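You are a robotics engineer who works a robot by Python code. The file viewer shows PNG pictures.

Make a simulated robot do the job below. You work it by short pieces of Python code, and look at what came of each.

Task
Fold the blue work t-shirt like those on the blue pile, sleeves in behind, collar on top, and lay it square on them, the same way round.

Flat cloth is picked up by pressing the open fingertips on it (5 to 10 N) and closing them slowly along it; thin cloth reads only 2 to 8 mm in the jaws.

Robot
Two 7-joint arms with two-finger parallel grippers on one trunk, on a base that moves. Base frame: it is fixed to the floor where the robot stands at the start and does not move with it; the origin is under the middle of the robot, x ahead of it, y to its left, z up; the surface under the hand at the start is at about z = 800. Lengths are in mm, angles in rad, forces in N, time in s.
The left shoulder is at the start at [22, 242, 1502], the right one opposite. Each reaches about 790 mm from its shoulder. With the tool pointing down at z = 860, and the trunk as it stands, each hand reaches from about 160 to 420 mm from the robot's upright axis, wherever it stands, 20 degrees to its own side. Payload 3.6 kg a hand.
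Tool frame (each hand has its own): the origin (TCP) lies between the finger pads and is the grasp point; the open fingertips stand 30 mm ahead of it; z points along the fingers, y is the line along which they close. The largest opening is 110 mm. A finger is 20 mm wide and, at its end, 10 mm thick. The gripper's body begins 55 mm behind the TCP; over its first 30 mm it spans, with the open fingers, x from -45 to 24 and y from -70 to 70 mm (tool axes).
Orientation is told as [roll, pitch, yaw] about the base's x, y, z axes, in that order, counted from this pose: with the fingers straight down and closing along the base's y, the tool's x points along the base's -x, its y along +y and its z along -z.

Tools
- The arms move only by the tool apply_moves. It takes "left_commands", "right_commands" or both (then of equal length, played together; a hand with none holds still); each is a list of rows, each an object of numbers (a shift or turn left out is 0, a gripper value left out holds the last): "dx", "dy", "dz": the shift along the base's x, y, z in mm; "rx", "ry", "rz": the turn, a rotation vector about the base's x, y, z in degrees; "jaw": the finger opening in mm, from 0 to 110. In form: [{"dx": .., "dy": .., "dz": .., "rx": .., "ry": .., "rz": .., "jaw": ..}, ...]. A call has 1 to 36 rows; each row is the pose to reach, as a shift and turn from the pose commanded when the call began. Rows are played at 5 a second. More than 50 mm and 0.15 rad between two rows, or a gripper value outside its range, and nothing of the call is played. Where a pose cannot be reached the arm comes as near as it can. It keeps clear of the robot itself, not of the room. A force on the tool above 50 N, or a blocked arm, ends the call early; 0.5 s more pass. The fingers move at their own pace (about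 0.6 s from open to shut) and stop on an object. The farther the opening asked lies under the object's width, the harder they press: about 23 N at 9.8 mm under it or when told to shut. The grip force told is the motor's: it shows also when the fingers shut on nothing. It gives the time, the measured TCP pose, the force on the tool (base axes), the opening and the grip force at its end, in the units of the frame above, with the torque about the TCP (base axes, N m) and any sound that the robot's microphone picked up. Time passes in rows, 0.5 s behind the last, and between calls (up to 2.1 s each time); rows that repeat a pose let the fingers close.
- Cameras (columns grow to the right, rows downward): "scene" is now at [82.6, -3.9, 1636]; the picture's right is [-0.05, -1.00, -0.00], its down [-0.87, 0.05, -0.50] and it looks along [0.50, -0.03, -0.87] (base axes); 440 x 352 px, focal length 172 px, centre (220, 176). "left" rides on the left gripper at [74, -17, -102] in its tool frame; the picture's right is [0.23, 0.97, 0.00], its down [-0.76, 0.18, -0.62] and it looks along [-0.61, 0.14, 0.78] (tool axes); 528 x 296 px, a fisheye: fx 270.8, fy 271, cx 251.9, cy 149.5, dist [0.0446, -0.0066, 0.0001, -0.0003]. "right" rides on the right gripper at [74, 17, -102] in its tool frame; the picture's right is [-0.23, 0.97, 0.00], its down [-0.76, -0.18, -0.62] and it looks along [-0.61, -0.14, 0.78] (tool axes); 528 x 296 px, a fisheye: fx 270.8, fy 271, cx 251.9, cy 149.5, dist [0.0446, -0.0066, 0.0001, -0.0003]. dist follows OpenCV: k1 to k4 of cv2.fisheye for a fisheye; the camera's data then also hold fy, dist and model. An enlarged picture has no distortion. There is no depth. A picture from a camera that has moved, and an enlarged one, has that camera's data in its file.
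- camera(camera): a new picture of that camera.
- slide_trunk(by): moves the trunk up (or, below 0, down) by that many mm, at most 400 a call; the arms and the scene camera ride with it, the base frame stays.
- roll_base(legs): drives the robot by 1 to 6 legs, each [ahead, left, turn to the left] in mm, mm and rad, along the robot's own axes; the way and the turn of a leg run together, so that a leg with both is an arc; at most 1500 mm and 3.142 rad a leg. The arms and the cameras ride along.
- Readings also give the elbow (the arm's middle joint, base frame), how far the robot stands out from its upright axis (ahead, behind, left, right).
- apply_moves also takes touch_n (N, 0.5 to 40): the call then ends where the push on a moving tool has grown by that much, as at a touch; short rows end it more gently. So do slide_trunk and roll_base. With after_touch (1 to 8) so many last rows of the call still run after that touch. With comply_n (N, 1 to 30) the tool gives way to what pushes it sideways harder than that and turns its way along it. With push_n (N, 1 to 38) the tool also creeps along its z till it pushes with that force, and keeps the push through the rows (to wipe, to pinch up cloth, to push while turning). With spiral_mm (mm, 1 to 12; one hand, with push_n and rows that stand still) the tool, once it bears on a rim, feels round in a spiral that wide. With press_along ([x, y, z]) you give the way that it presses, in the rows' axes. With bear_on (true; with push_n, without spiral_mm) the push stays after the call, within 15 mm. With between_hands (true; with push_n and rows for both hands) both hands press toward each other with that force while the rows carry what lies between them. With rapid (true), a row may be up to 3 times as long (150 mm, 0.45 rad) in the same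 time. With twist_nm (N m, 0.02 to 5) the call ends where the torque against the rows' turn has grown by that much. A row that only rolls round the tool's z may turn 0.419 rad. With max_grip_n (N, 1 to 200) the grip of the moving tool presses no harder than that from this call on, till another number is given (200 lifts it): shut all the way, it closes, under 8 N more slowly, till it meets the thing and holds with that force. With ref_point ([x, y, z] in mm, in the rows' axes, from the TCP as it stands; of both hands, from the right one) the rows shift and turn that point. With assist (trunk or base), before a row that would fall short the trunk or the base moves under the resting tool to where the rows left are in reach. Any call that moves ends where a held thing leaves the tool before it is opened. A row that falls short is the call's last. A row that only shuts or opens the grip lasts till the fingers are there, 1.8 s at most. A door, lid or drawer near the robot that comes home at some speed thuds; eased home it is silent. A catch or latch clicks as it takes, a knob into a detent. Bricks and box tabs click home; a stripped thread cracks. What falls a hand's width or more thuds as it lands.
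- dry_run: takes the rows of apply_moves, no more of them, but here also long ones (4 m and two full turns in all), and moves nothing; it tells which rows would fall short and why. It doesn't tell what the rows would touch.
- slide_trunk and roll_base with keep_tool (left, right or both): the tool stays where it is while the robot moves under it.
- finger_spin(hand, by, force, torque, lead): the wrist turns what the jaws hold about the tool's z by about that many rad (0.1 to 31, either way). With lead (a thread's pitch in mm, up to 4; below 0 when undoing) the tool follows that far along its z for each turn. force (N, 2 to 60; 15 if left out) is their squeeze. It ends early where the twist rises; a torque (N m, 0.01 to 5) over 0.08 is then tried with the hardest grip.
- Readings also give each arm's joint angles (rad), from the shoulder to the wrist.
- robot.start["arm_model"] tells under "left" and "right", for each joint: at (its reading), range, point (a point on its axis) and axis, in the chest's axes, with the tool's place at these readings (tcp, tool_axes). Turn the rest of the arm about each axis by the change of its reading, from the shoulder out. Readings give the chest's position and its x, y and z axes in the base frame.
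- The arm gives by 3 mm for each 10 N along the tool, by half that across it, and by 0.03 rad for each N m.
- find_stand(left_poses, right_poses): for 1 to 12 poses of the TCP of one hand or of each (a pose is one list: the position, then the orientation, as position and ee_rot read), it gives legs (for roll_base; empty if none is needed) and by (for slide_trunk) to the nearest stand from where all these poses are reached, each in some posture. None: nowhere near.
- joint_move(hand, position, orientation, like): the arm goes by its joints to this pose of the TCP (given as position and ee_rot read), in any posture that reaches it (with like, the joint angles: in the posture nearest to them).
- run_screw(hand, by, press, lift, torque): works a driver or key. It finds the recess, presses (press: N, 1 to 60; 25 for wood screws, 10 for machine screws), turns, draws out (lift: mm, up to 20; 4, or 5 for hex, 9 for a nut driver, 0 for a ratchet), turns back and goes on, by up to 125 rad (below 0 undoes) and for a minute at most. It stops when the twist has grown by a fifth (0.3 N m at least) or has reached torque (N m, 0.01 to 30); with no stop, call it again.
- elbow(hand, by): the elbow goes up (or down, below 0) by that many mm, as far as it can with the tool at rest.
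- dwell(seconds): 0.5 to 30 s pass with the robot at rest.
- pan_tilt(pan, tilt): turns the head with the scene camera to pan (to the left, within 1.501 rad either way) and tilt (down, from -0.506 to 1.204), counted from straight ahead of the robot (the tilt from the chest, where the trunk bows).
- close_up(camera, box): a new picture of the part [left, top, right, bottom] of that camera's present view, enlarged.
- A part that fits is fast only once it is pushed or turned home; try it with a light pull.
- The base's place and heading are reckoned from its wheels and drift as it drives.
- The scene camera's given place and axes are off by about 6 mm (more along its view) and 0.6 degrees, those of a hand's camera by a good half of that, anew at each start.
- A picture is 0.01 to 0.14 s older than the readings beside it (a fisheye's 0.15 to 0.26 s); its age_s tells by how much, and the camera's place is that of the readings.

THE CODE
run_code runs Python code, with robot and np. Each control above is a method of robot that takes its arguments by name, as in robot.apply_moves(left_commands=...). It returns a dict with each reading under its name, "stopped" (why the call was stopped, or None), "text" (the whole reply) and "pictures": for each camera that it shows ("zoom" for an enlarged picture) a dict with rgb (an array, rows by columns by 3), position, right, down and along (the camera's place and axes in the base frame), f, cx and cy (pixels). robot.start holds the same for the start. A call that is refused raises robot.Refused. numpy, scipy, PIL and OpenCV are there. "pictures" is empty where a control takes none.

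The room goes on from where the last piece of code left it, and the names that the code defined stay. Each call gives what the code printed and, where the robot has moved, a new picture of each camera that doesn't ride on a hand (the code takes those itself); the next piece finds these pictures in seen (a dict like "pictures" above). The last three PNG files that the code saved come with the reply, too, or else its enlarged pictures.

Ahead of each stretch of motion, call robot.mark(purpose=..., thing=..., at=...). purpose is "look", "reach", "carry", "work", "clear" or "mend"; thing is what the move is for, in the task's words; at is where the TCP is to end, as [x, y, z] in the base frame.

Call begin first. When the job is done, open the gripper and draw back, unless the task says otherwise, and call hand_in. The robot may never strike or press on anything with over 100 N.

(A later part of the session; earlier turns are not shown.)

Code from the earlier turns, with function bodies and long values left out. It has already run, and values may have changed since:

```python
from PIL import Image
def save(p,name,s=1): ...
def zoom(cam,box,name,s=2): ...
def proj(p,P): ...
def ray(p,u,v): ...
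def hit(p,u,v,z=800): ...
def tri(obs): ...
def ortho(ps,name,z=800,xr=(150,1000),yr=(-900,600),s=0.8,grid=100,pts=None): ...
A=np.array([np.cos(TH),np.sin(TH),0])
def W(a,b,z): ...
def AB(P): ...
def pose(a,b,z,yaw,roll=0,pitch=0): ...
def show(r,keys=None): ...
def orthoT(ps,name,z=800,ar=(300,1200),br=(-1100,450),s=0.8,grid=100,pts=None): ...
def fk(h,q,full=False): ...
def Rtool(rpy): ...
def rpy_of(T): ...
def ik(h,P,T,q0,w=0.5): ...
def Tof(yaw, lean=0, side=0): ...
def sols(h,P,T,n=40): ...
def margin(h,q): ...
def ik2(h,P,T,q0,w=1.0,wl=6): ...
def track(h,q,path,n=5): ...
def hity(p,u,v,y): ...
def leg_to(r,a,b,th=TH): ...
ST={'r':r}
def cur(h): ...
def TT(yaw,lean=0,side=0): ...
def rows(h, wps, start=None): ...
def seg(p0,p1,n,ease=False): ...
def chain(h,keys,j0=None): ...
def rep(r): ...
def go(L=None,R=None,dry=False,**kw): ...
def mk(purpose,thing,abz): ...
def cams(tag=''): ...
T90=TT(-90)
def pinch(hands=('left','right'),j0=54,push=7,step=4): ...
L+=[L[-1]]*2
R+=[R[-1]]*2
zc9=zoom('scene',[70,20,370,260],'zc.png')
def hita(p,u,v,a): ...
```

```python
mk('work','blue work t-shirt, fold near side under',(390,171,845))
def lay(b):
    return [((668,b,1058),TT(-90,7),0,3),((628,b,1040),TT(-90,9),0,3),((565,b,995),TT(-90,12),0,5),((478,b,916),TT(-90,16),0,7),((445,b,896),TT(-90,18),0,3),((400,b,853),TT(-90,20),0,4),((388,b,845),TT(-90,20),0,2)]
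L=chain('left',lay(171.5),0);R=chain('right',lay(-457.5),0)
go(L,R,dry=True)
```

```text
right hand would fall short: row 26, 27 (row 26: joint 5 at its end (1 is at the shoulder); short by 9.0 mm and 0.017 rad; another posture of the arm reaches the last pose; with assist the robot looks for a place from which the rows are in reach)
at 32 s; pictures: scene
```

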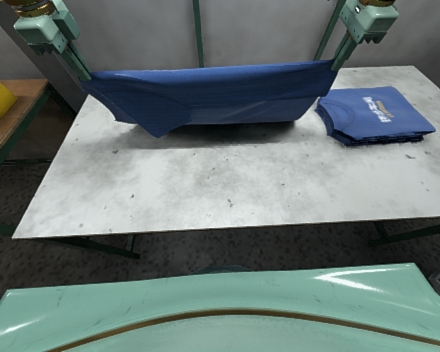

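```python
def lay(b):
    return [((668,b,1058),TT(-90,6),0,3),((628,b,1040),TT(-90,7),0,3),((565,b,995),TT(-90,8),0,5),((480,b,916),TT(-90,10),0,7),((447,b,896),TT(-90,11),0,3),((404,b,853),TT(-90,12),0,4),((393,b,845),TT(-90,12),0,2)]
L=chain('left',lay(171.5),0);R=chain('right',lay(-457.5),0)
d=robot.dry_run(left_commands=rows('left',L),right_commands=rows('right',R));print(d['text'])
if 'every row' in d['text']:
    mk('work','blue work t-shirt, fold near side under',(393,171,845))
    r=go(L,R)
    c10=cams()
    zc10=zoom('scene',[40,60,380,300],'zc.png')
```

```text
every row is in reach
t 37.7 stopped None
  left [392.  171.7 846.2] [0.204, 0.0, -1.454] F [ 0.8 -0.8  0. ] jaw 6.6 5.5 [ 0.73  1.35 -1.2   2.41  1.22 -1.47  0.  ]
  right [ 393.3 -457.4  846.2] [0.209, -0.001, -1.458] F [0.2 0.9 0.1] jaw 4.2 23.2 [ 1.19  1.42 -1.7   2.4  -2.71  1.33 -0.76]
  > left joints allow a turn about the tool's z of: [2.967, -2.967]
  > right joints allow a turn about the tool's z of: [3.84, -2.269]
at 38 s; pictures: scene, hands.png, zc.png
```

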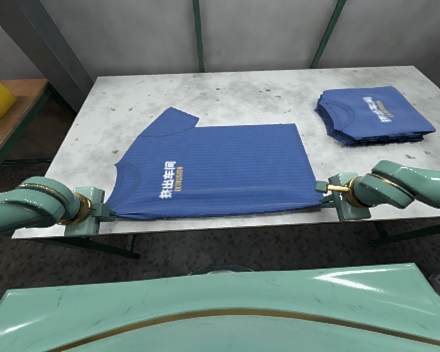

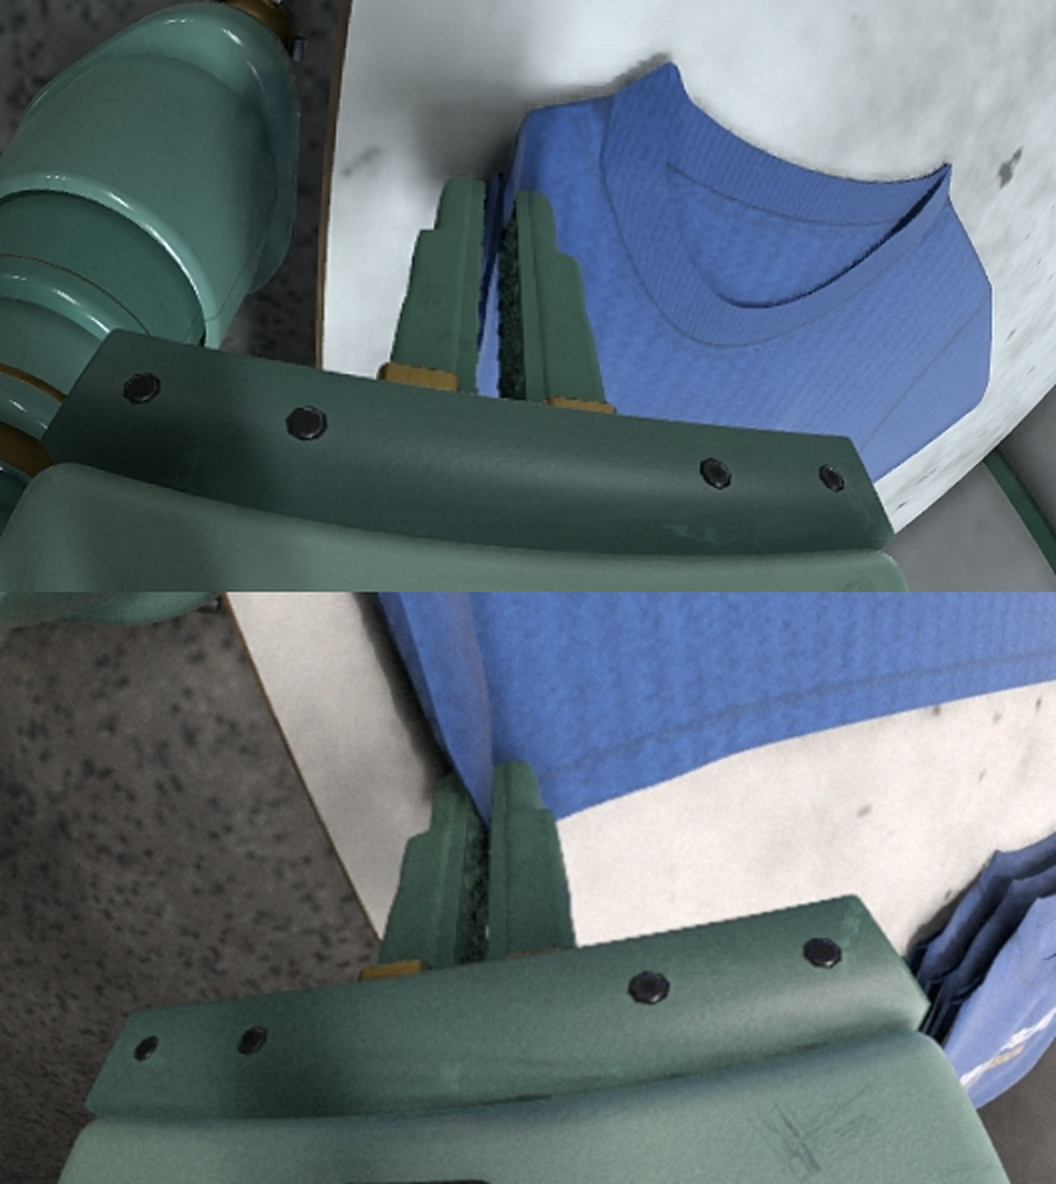

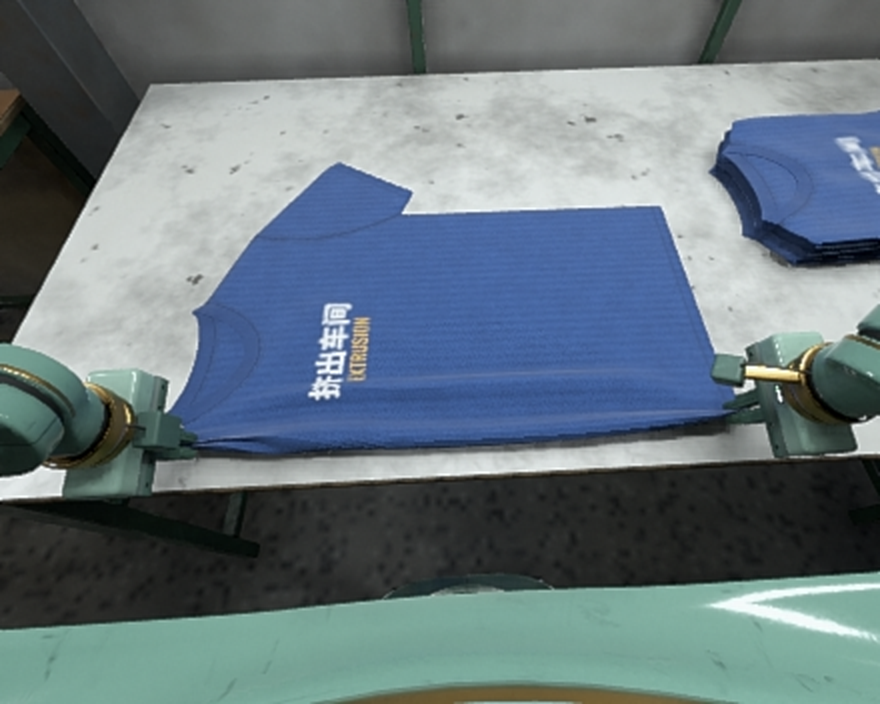

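```python
s10=robot.camera(camera='scene')['pictures']['scene']
zc10=zoom('scene',[90,90,350,298],'zc.png')
orthoT([s10,zc10],'o3.png',z=808,ar=(300,1000),br=(-600,350),s=1.2,grid=50)
zoom('left',[215,15,365,145],'za.png',1.6)
rep(ST['r'])
```

```text
t 37.7 stopped None
  left [392.  171.7 846.2] [0.204, 0.0, -1.454] F [ 0.8 -0.8  0. ] jaw 6.6 5.5 [ 0.73  1.35 -1.2   2.41  1.22 -1.47  0.  ]
  right [ 393.3 -457.4  846.2] [0.209, -0.001, -1.458] F [0.2 0.9 0.1] jaw 4.2 23.2 [ 1.19  1.42 -1.7   2.4  -2.71  1.33 -0.76]
  > left joints allow a turn about the tool's z of: [2.967, -2.967]
  > right joints allow a turn about the tool's z of: [3.84, -2.269]
at 38 s; pictures: zc.png, o3.png, za.png
```

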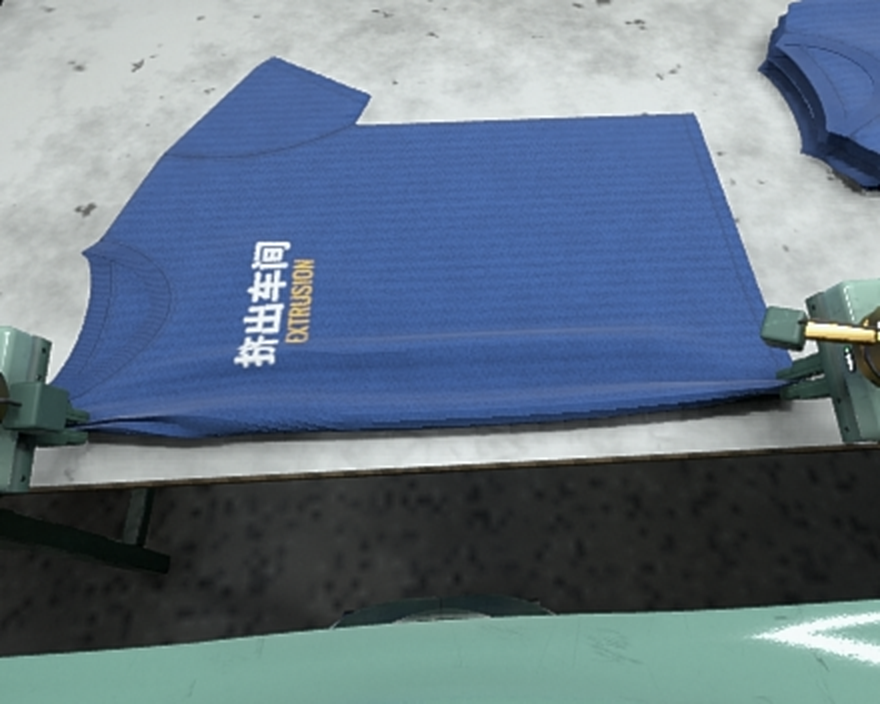

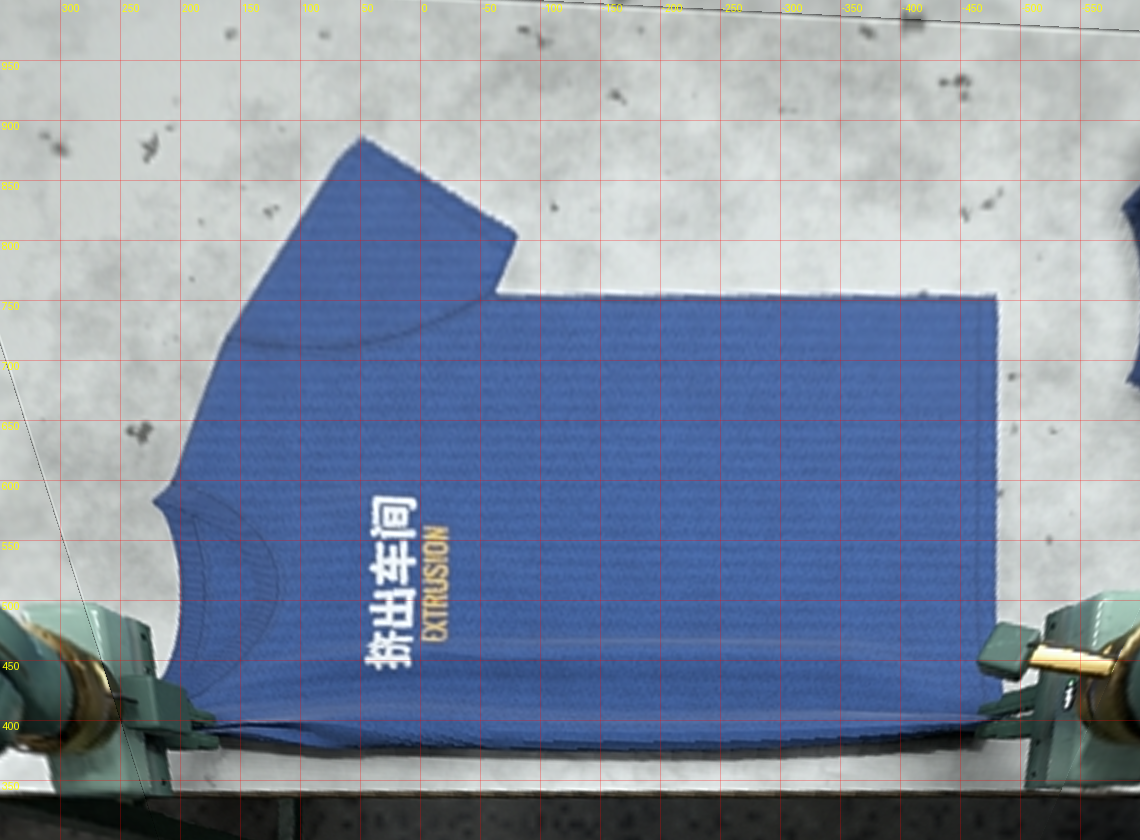

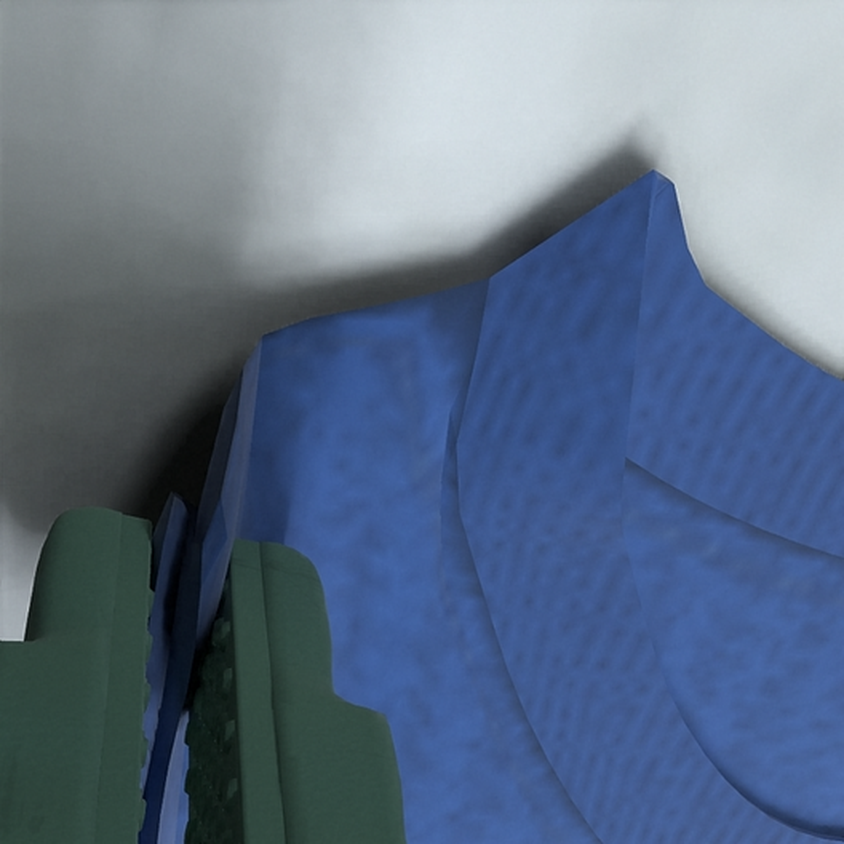

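```python
def relpath(b,b2):
    return [((384,b,846),TT(-90,10),26,2),((381,b,852),TT(-90,8),34,1),((384,b,890),TT(-90,4),44,2),((430,b,915),TT(-90,0),56,2),((610,b2,905),T90,57,4),((650,b2,880),T90,57,2)]
L=chain('left',relpath(171.5,168),14);R=chain('right',relpath(-457.5,-455),14)
d=robot.dry_run(left_commands=rows('left',L),right_commands=rows('right',R));print(d['text'])
if 'every row' in d['text']:
    mk('clear','blue work t-shirt, near fold',(384,171,890))
    r=go(L[:5],R[:5])
    mk('reach','blue work t-shirt, far fold line',(650,168,880))
    r=go(L[5:],R[5:])
    c11=cams()
    s11=robot.camera(camera='scene')['pictures']['scene']
    zc11=zoom('scene',[90,70,350,278],'zc.png')
    orthoT([s11,zc11],'o3.png',z=806,ar=(300,1000),br=(-600,350),s=1.2,grid=50)
```

```text
every row is in reach
t 39.7 stopped None
  left [385.  171.1 889.3] [0.078, -0.001, -1.462] F [ 0.1 -0.1 -0.1] jaw 43.5 0.0 [ 0.85  1.37 -1.13  2.45  1.58 -1.67  0.  ]
  right [ 383.  -458.   889.5] [0.072, 0.005, -1.459] F [-0.2  0.4  0. ] jaw 44.1 0.0 [ 1.3   1.45 -1.61  2.44 -2.47  1.52 -0.96]
  > left joints allow a turn about the tool's z of: [2.967, -2.967]
  > right joints allow a turn about the tool's z of: [4.014, -2.094]
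t 42.3 stopped None
  left [650.1 167.7 879.7] [-0.002, 0.0, -1.456] F [ 0.   0.  -0.1] jaw 55.5 0.0 [ 1.2   0.65 -1.05  1.23  1.77 -1.96 -0.46]
  right [ 651.6 -454.9  879.8] [0.0, -0.003, -1.459] F [0.  0.2 0. ] jaw 56.1 0.0 [ 1.46  0.74 -1.52  1.22 -2.21  1.66 -1.57]
  > left joints allow a turn about the tool's z of: [2.443, -3.491]
  > right joints allow a turn about the tool's z of: [4.887, -1.396]
at 42 s; pictures: scene, hands.png, zc.png, o3.png
```

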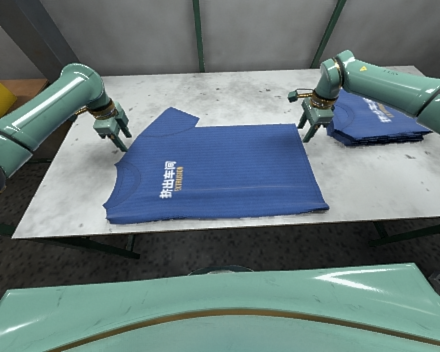

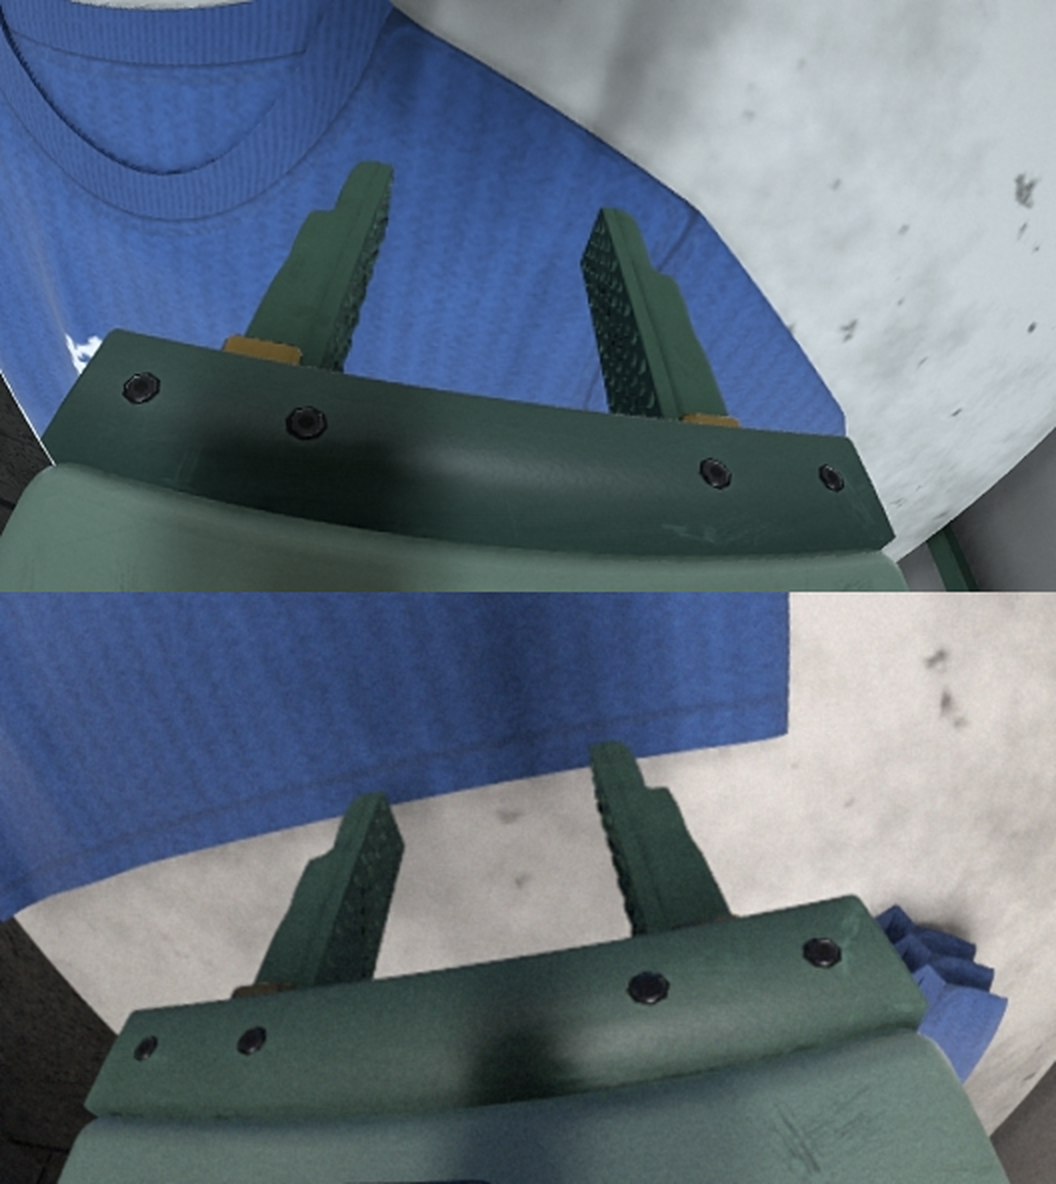

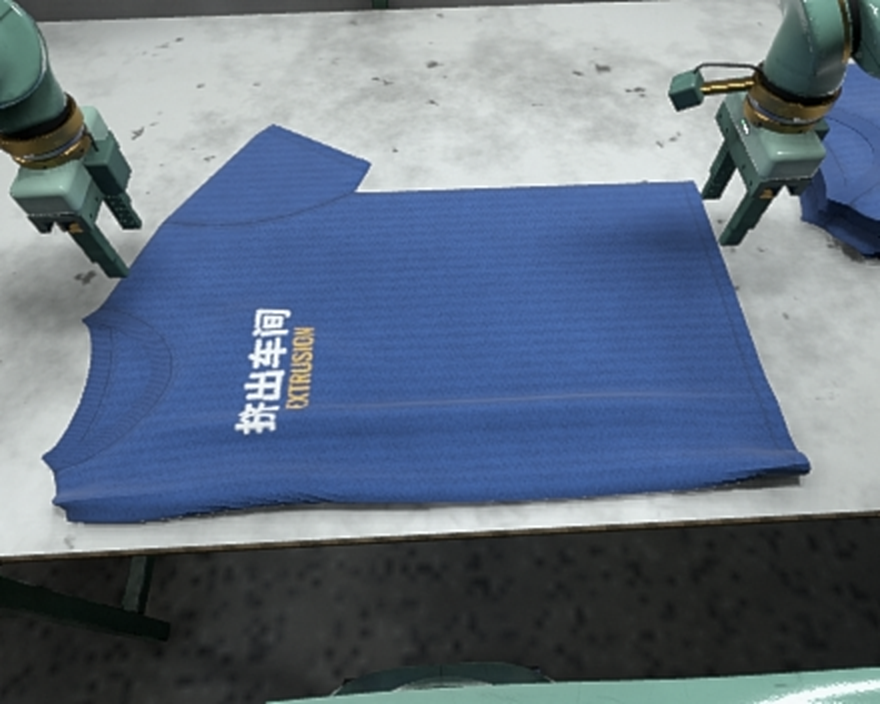

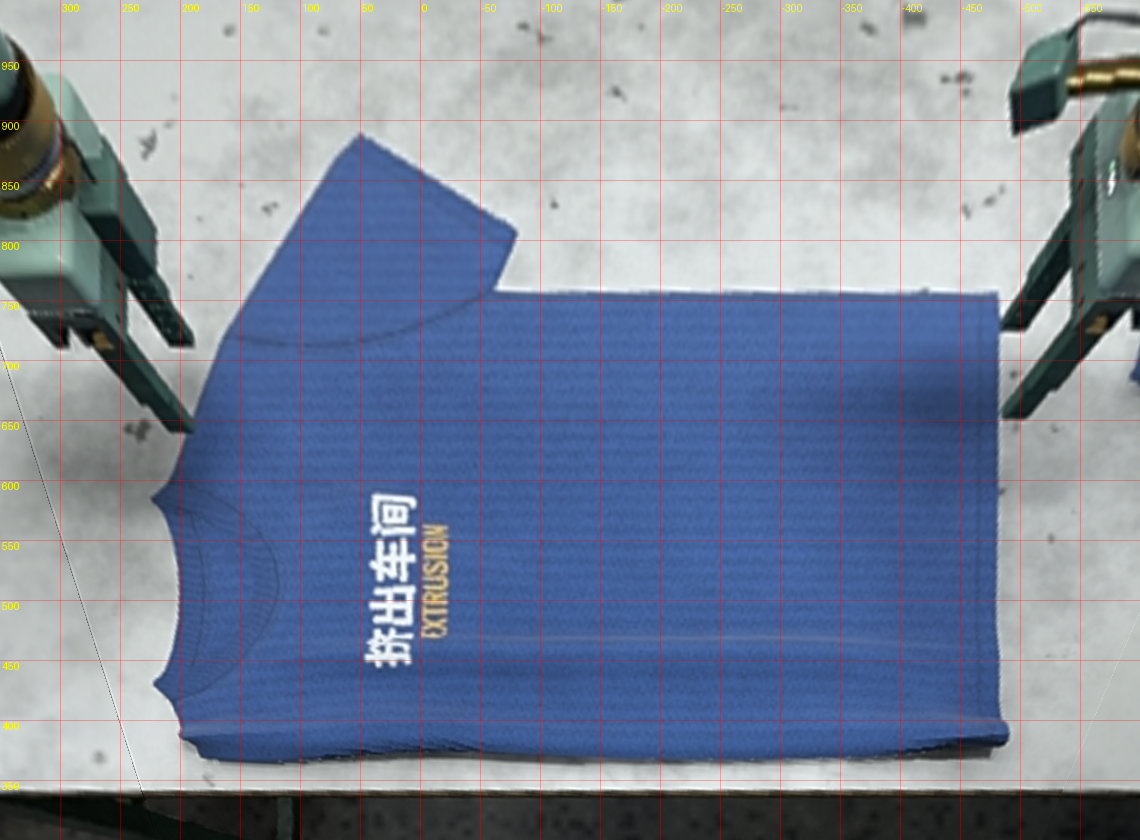

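```python
orthoT([c11['left']],'o1.png',z=806,ar=(400,850),br=(0,300),s=2,grid=50)
orthoT([c11['right']],'o2.png',z=806,ar=(400,850),br=(-600,-300),s=2,grid=50)
Image.fromarray(np.hstack([np.array(Image.open('o1.png')),np.array(Image.open('o2.png'))])).save('o3.png')
```

```text
at 42 s; pictures: o1.png, o2.png, o3.png
```

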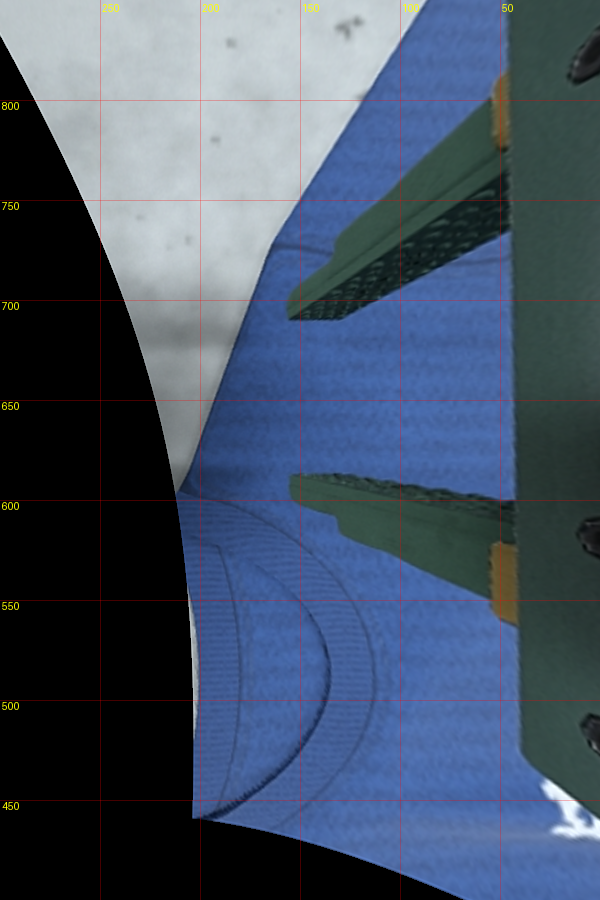

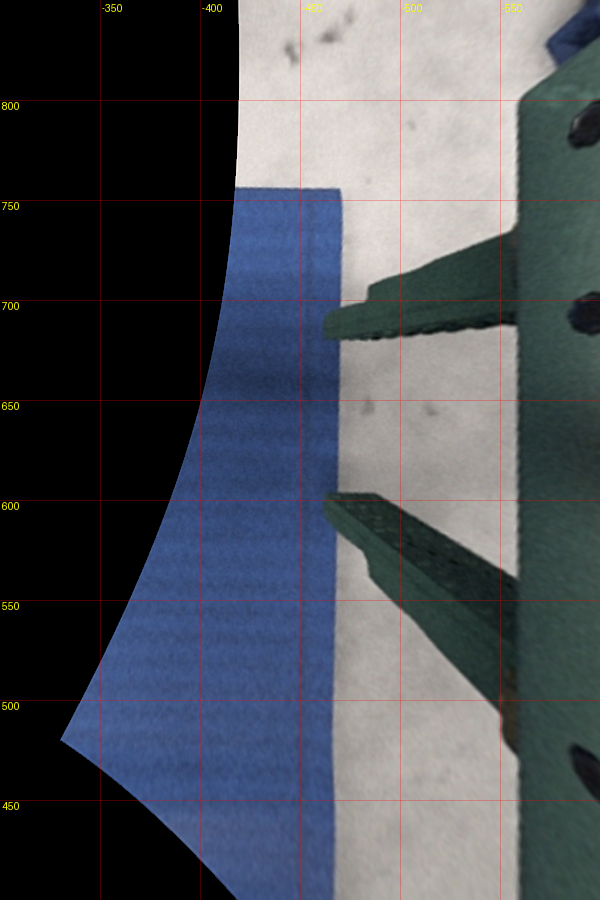

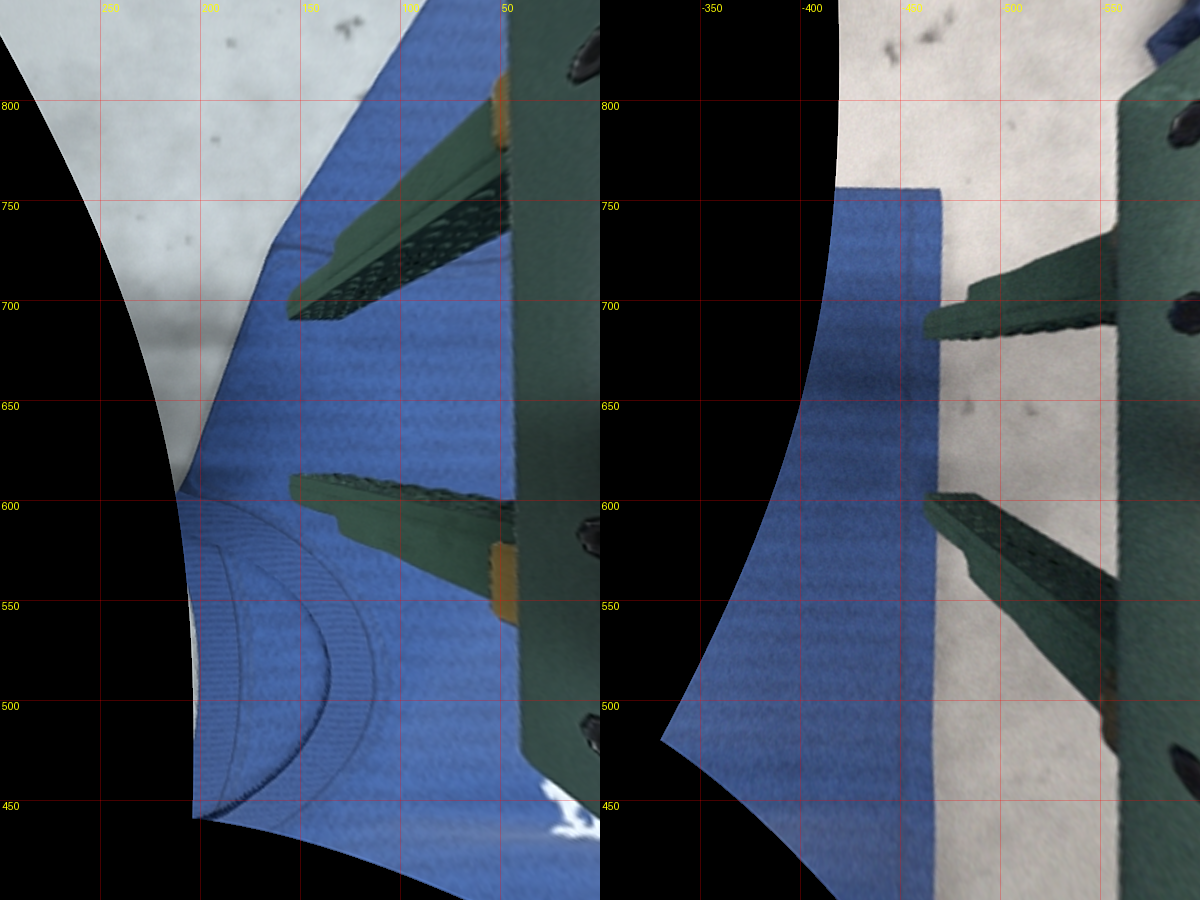

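```python
mk('reach','blue work t-shirt, far fold line',(657,162,836))
L=chain('left',[((657,162,856),T90,56,2),((657,162,842),T90,56,2)],56)
R=chain('right',[((652,-454,856),T90,56,2),((652,-454,840),T90,56,2)],56)
r=go(L,R)
r=robot.apply_moves(left_commands=[dict(dz=0.)]*7,right_commands=[dict(dz=0.)]*7,push_n=7);rep(r)
c12=cams()
```

```text
t 44.3 stopped None
  left [656.5 162.2 842.1] [-0.003, 0.0, -1.456] F [ 0.1 -0.   0. ] jaw 55.5 0.0 [ 1.16  0.58 -1.05  1.13  1.68 -1.86 -0.55]
  right [ 651.4 -453.9  840.9] [0.0, -0.003, -1.459] F [0.1 0.3 0.1] jaw 56.1 0.0 [ 1.38  0.7  -1.52  1.15 -2.21  1.58 -1.56]
  > left joints allow a turn about the tool's z of: [2.443, -3.491]
  > right joints allow a turn about the tool's z of: [4.887, -1.396]
t 45.9 stopped None
  left [656.4 162.2 835.9] [0.002, -0.002, -1.456] F [0.8 0.3 6.9] jaw 55.8 0.1 [ 1.15  0.58 -1.05  1.11  1.66 -1.84 -0.57]
  right [ 651.6 -454.2  834.4] [0.0, -0.003, -1.459] F [-0.7  0.1  7.8] jaw 56.1 0.1 [ 1.37  0.69 -1.52  1.13 -2.21  1.56 -1.57]
  > left joints allow a turn about the tool's z of: [2.443, -3.491]
  > right joints allow a turn about the tool's z of: [4.887, -1.396]
at 46 s; pictures: scene, hands.png
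```

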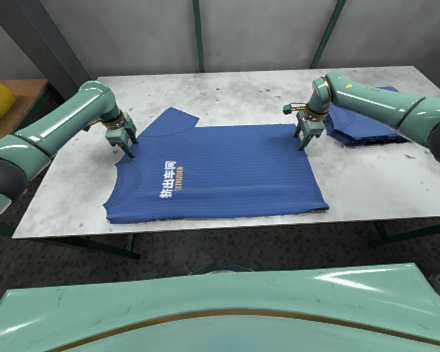

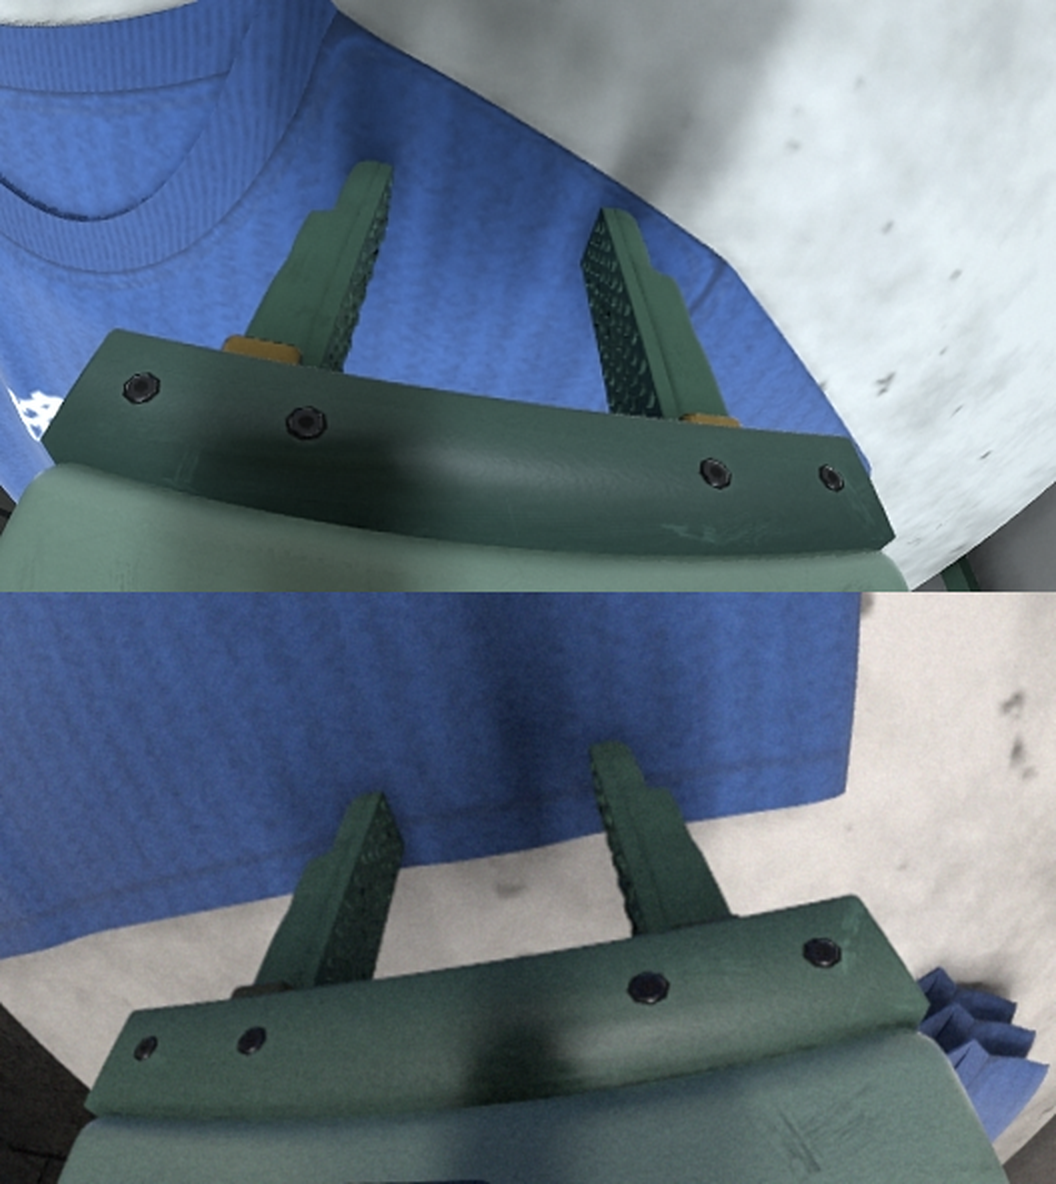

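```python
def pinch2(dirs,j0=56,push=7,step=5,jend=5):
    js=list(np.arange(j0-step,12,-step))+[0,0,0]
    a={}
    for h,dv in dirs.items():
        out=[]
        for j in js:
            d=W(*dv)*(j0-max(j,jend))/2
            out.append(dict(dx=float(d[0]),dy=float(d[1]),jaw=float(j)))
        a[h+'_commands']=out
    r=robot.apply_moves(**a,push_n=push);rep(r);return r
mk('work','blue work t-shirt, pinch at far fold line',(631,162,836))
r=pinch2(dict(left=(-1,0,0),right=(-1,0,0)))
c13=cams()
zc13=zoom('scene',[90,70,350,278],'zc.png')
```

```text
t 48.3 stopped None
  left [631.7 161.9 836.1] [0.005, -0.003, -1.454] F [ 2.1 -0.3  8.7] jaw 4.2 23.0 [ 1.1   0.66 -1.06  1.28  1.68 -1.85 -0.48]
  right [ 627.4 -453.7  834.2] [0.005, 0.004, -1.45] F [2.3 1.1 8. ] jaw 8.1 3.0 [ 1.35  0.77 -1.52  1.29 -2.22  1.55 -1.49]
  > left joints allow a turn about the tool's z of: [2.443, -3.491]
  > right joints allow a turn about the tool's z of: [4.712, -1.571]
at 50 s; pictures: scene, hands.png, zc.png
```

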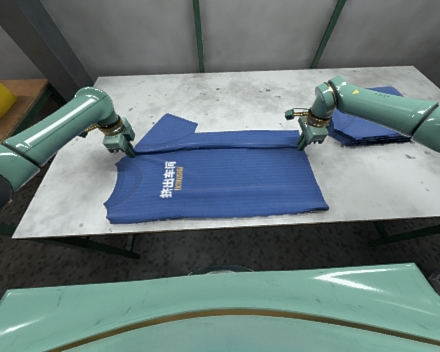

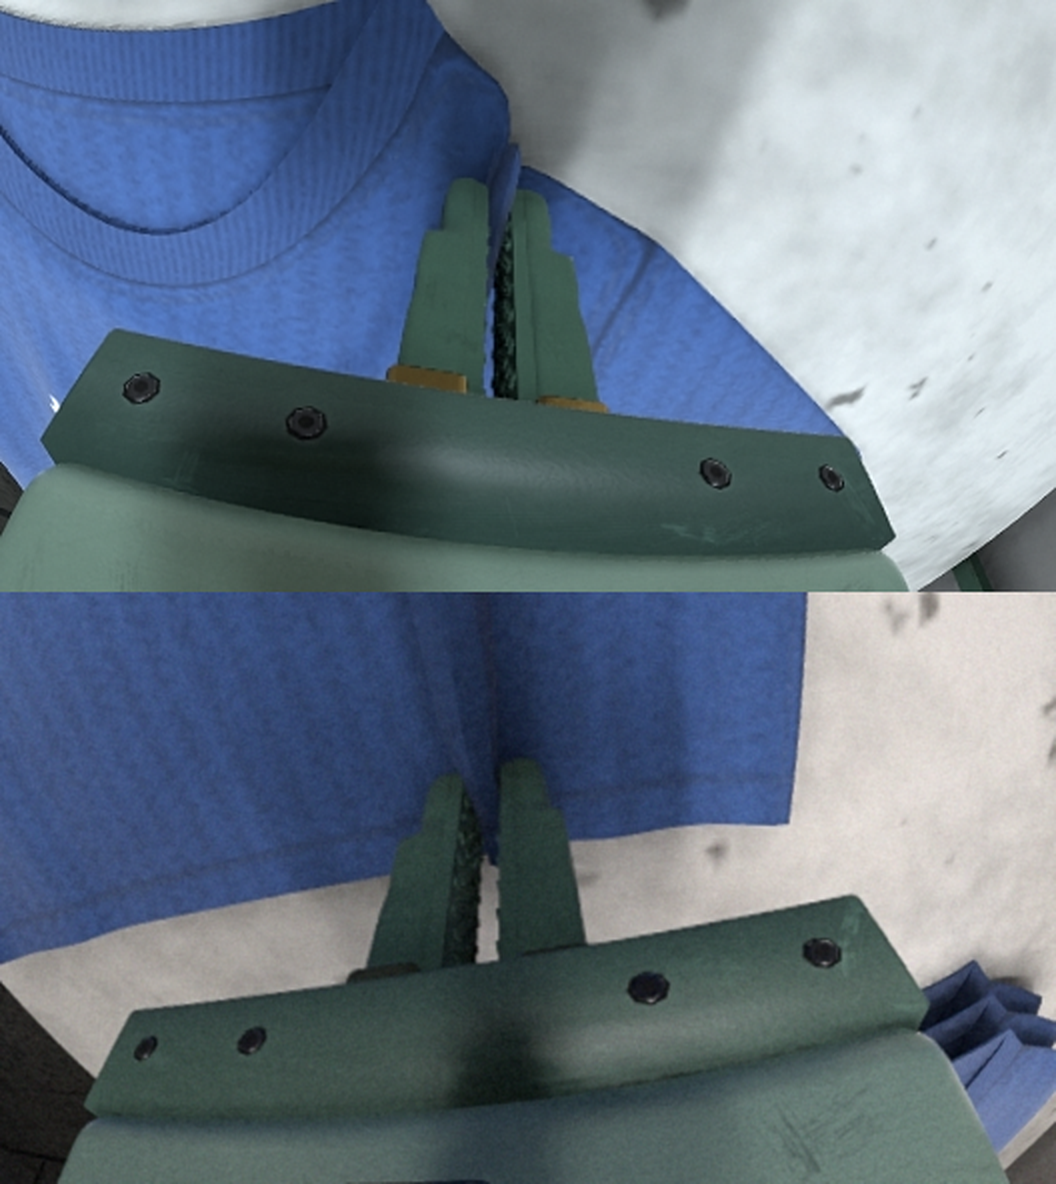

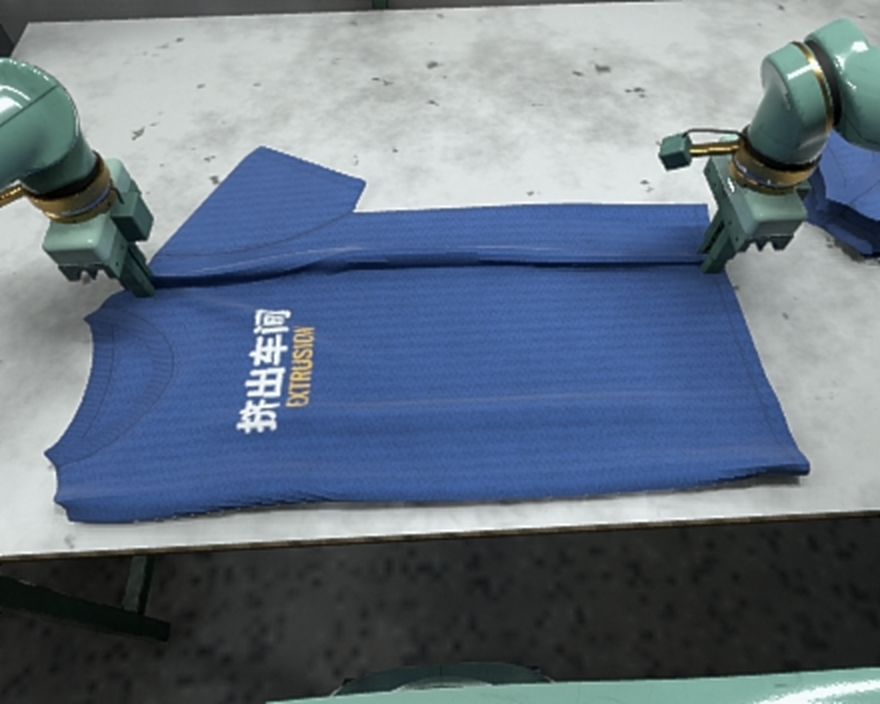

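```python
r=robot.apply_moves(right_commands=[dict(jaw=0.)],max_grip_n=22);rep(r)
zoom('right',[190,55,290,155],'zb.png',1.6)
```

```text
t 50.2 stopped None
  left [631.7 161.9 836.1] [0.005, -0.003, -1.454] F [ 1.3 -0.2  8.3] jaw 4.2 23.2 [ 1.1   0.66 -1.06  1.28  1.68 -1.85 -0.48]
  right [ 627.4 -453.7  834.2] [0.004, 0.004, -1.45] F [2.4 1.4 8.1] jaw 8.1 2.7 [ 1.35  0.77 -1.52  1.29 -2.22  1.55 -1.49]
  > right joints allow a turn about the tool's z of: [4.712, -1.571]
at 50 s; pictures: scene, zb.png
```

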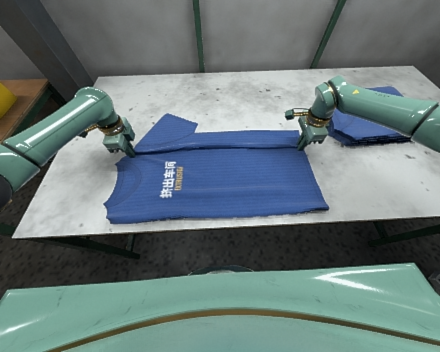

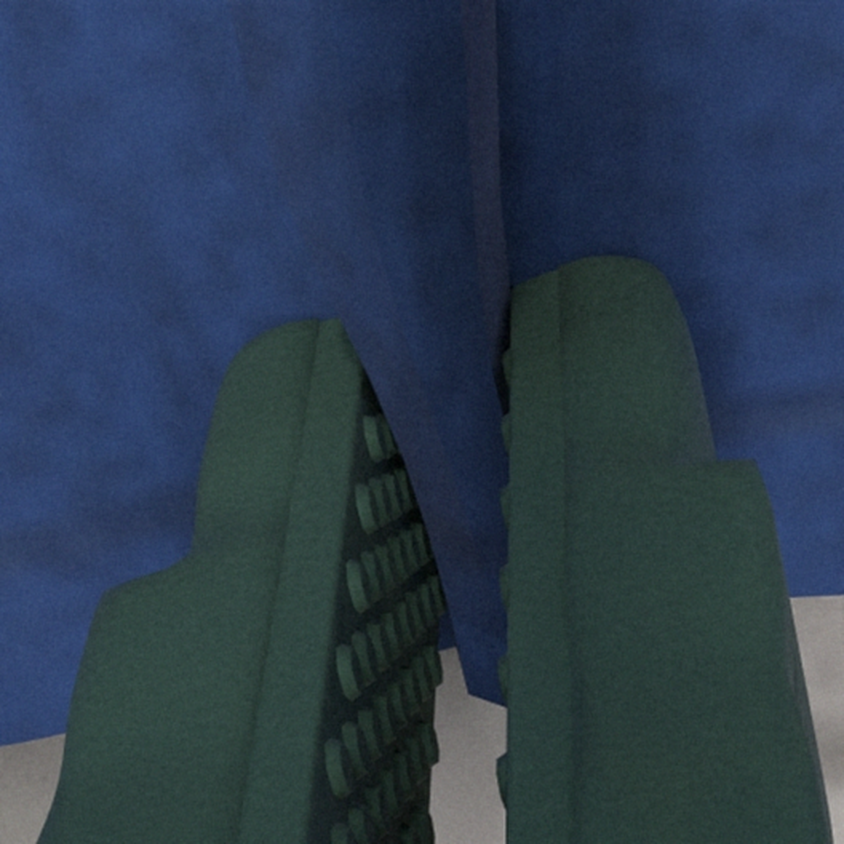

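```python
mk('mend','blue work t-shirt, firm up the hem pinch',(627,-454,834))
r=robot.apply_moves(right_commands=[dict(jaw=12.5),dict(jaw=0.),dict(jaw=0.)],max_grip_n=200);rep(r)
zoom('right',[190,55,290,155],'zb.png',1.6)
```

```text
t 57.3 stopped None
  left [631.8 161.9 836.1] [0.005, -0.003, -1.454] F [ 0.8 -0.4  8.5] jaw 4.2 23.5 [ 1.1   0.66 -1.06  1.28  1.68 -1.85 -0.48]
  right [ 627.7 -453.6  834.7] [0.005, -0.002, -1.45] F [0.1 0.8 2.4] jaw 4.5 5.9 [ 1.36  0.77 -1.52  1.29 -2.23  1.56 -1.49]
  > right joints allow a turn about the tool's z of: [4.712, -1.571]
at 57 s; pictures: scene, zb.png
```

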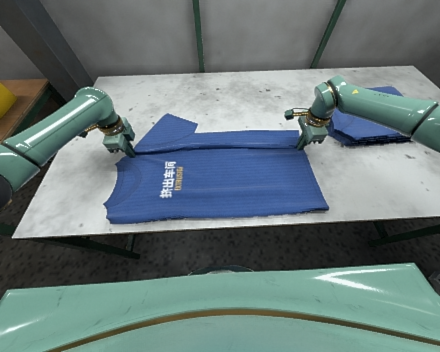

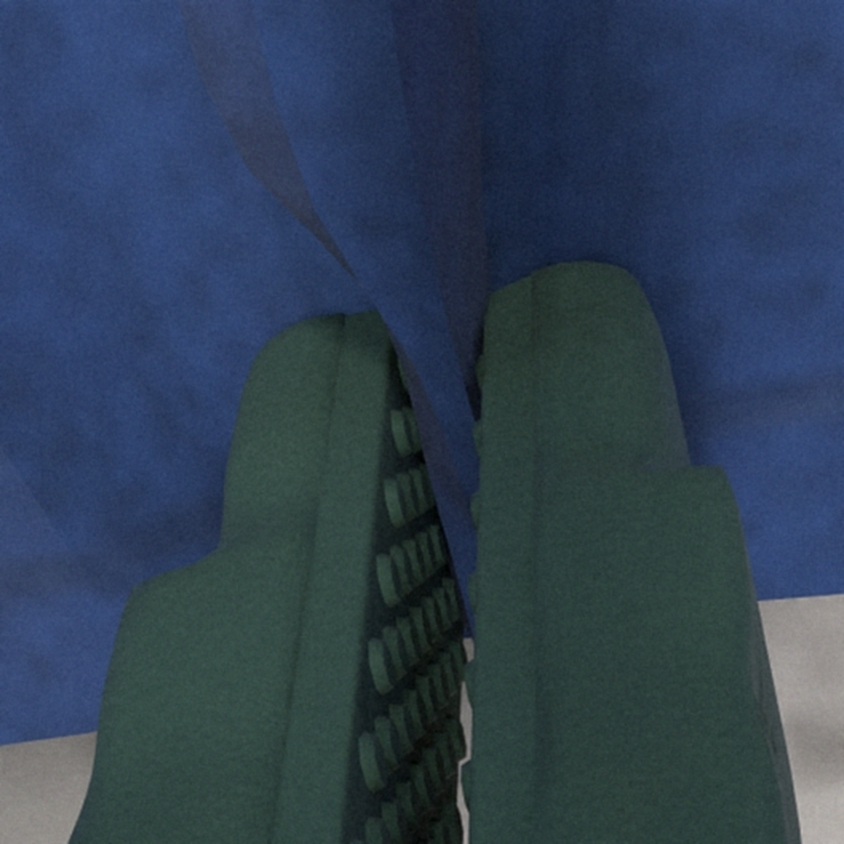

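```python
def liftp(b,da): return [((625+da,b,850),T90,0,2),((552+da,b,925),T90,0,5)]
def liftp2(b,da): return [((402+da,b,1078),T90,0,10)]
L=chain('left',liftp(163,2)+liftp2(165,2),0);R=chain('right',liftp(-455,-2)+liftp2(-456,-2),0)
d=robot.dry_run(left_commands=rows('left',L),right_commands=rows('right',R));print(d['text'])
if 'every row' in d['text']:
    mk('work','blue work t-shirt, lift far fold line',(404,165,1078))
    r=go(L[:7],R[:7])
    c14=cams()
    zc14=zoom('scene',[70,60,370,300],'zc.png')
```

```text
every row is in reach
t 59.1 stopped None
  left [552.6 163.3 921. ] [-0.004, 0.002, -1.463] F [ 0.2 -0.6 -0.6] jaw 4.2 22.9 [ 1.17  0.94 -1.1   1.8   1.96 -2.05 -0.12]
  right [ 548.2 -455.6  920.5] [0.0, -0.004, -1.459] F [-0.2  0.9 -0.3] jaw 4.5 5.6 [ 1.48  1.05 -1.52  1.81 -2.26  1.75 -1.34]
  > left joints allow a turn about the tool's z of: [3.142, -3.142]
  > right joints allow a turn about the tool's z of: [4.712, -1.745]
at 60 s; pictures: scene, hands.png, zc.png
```

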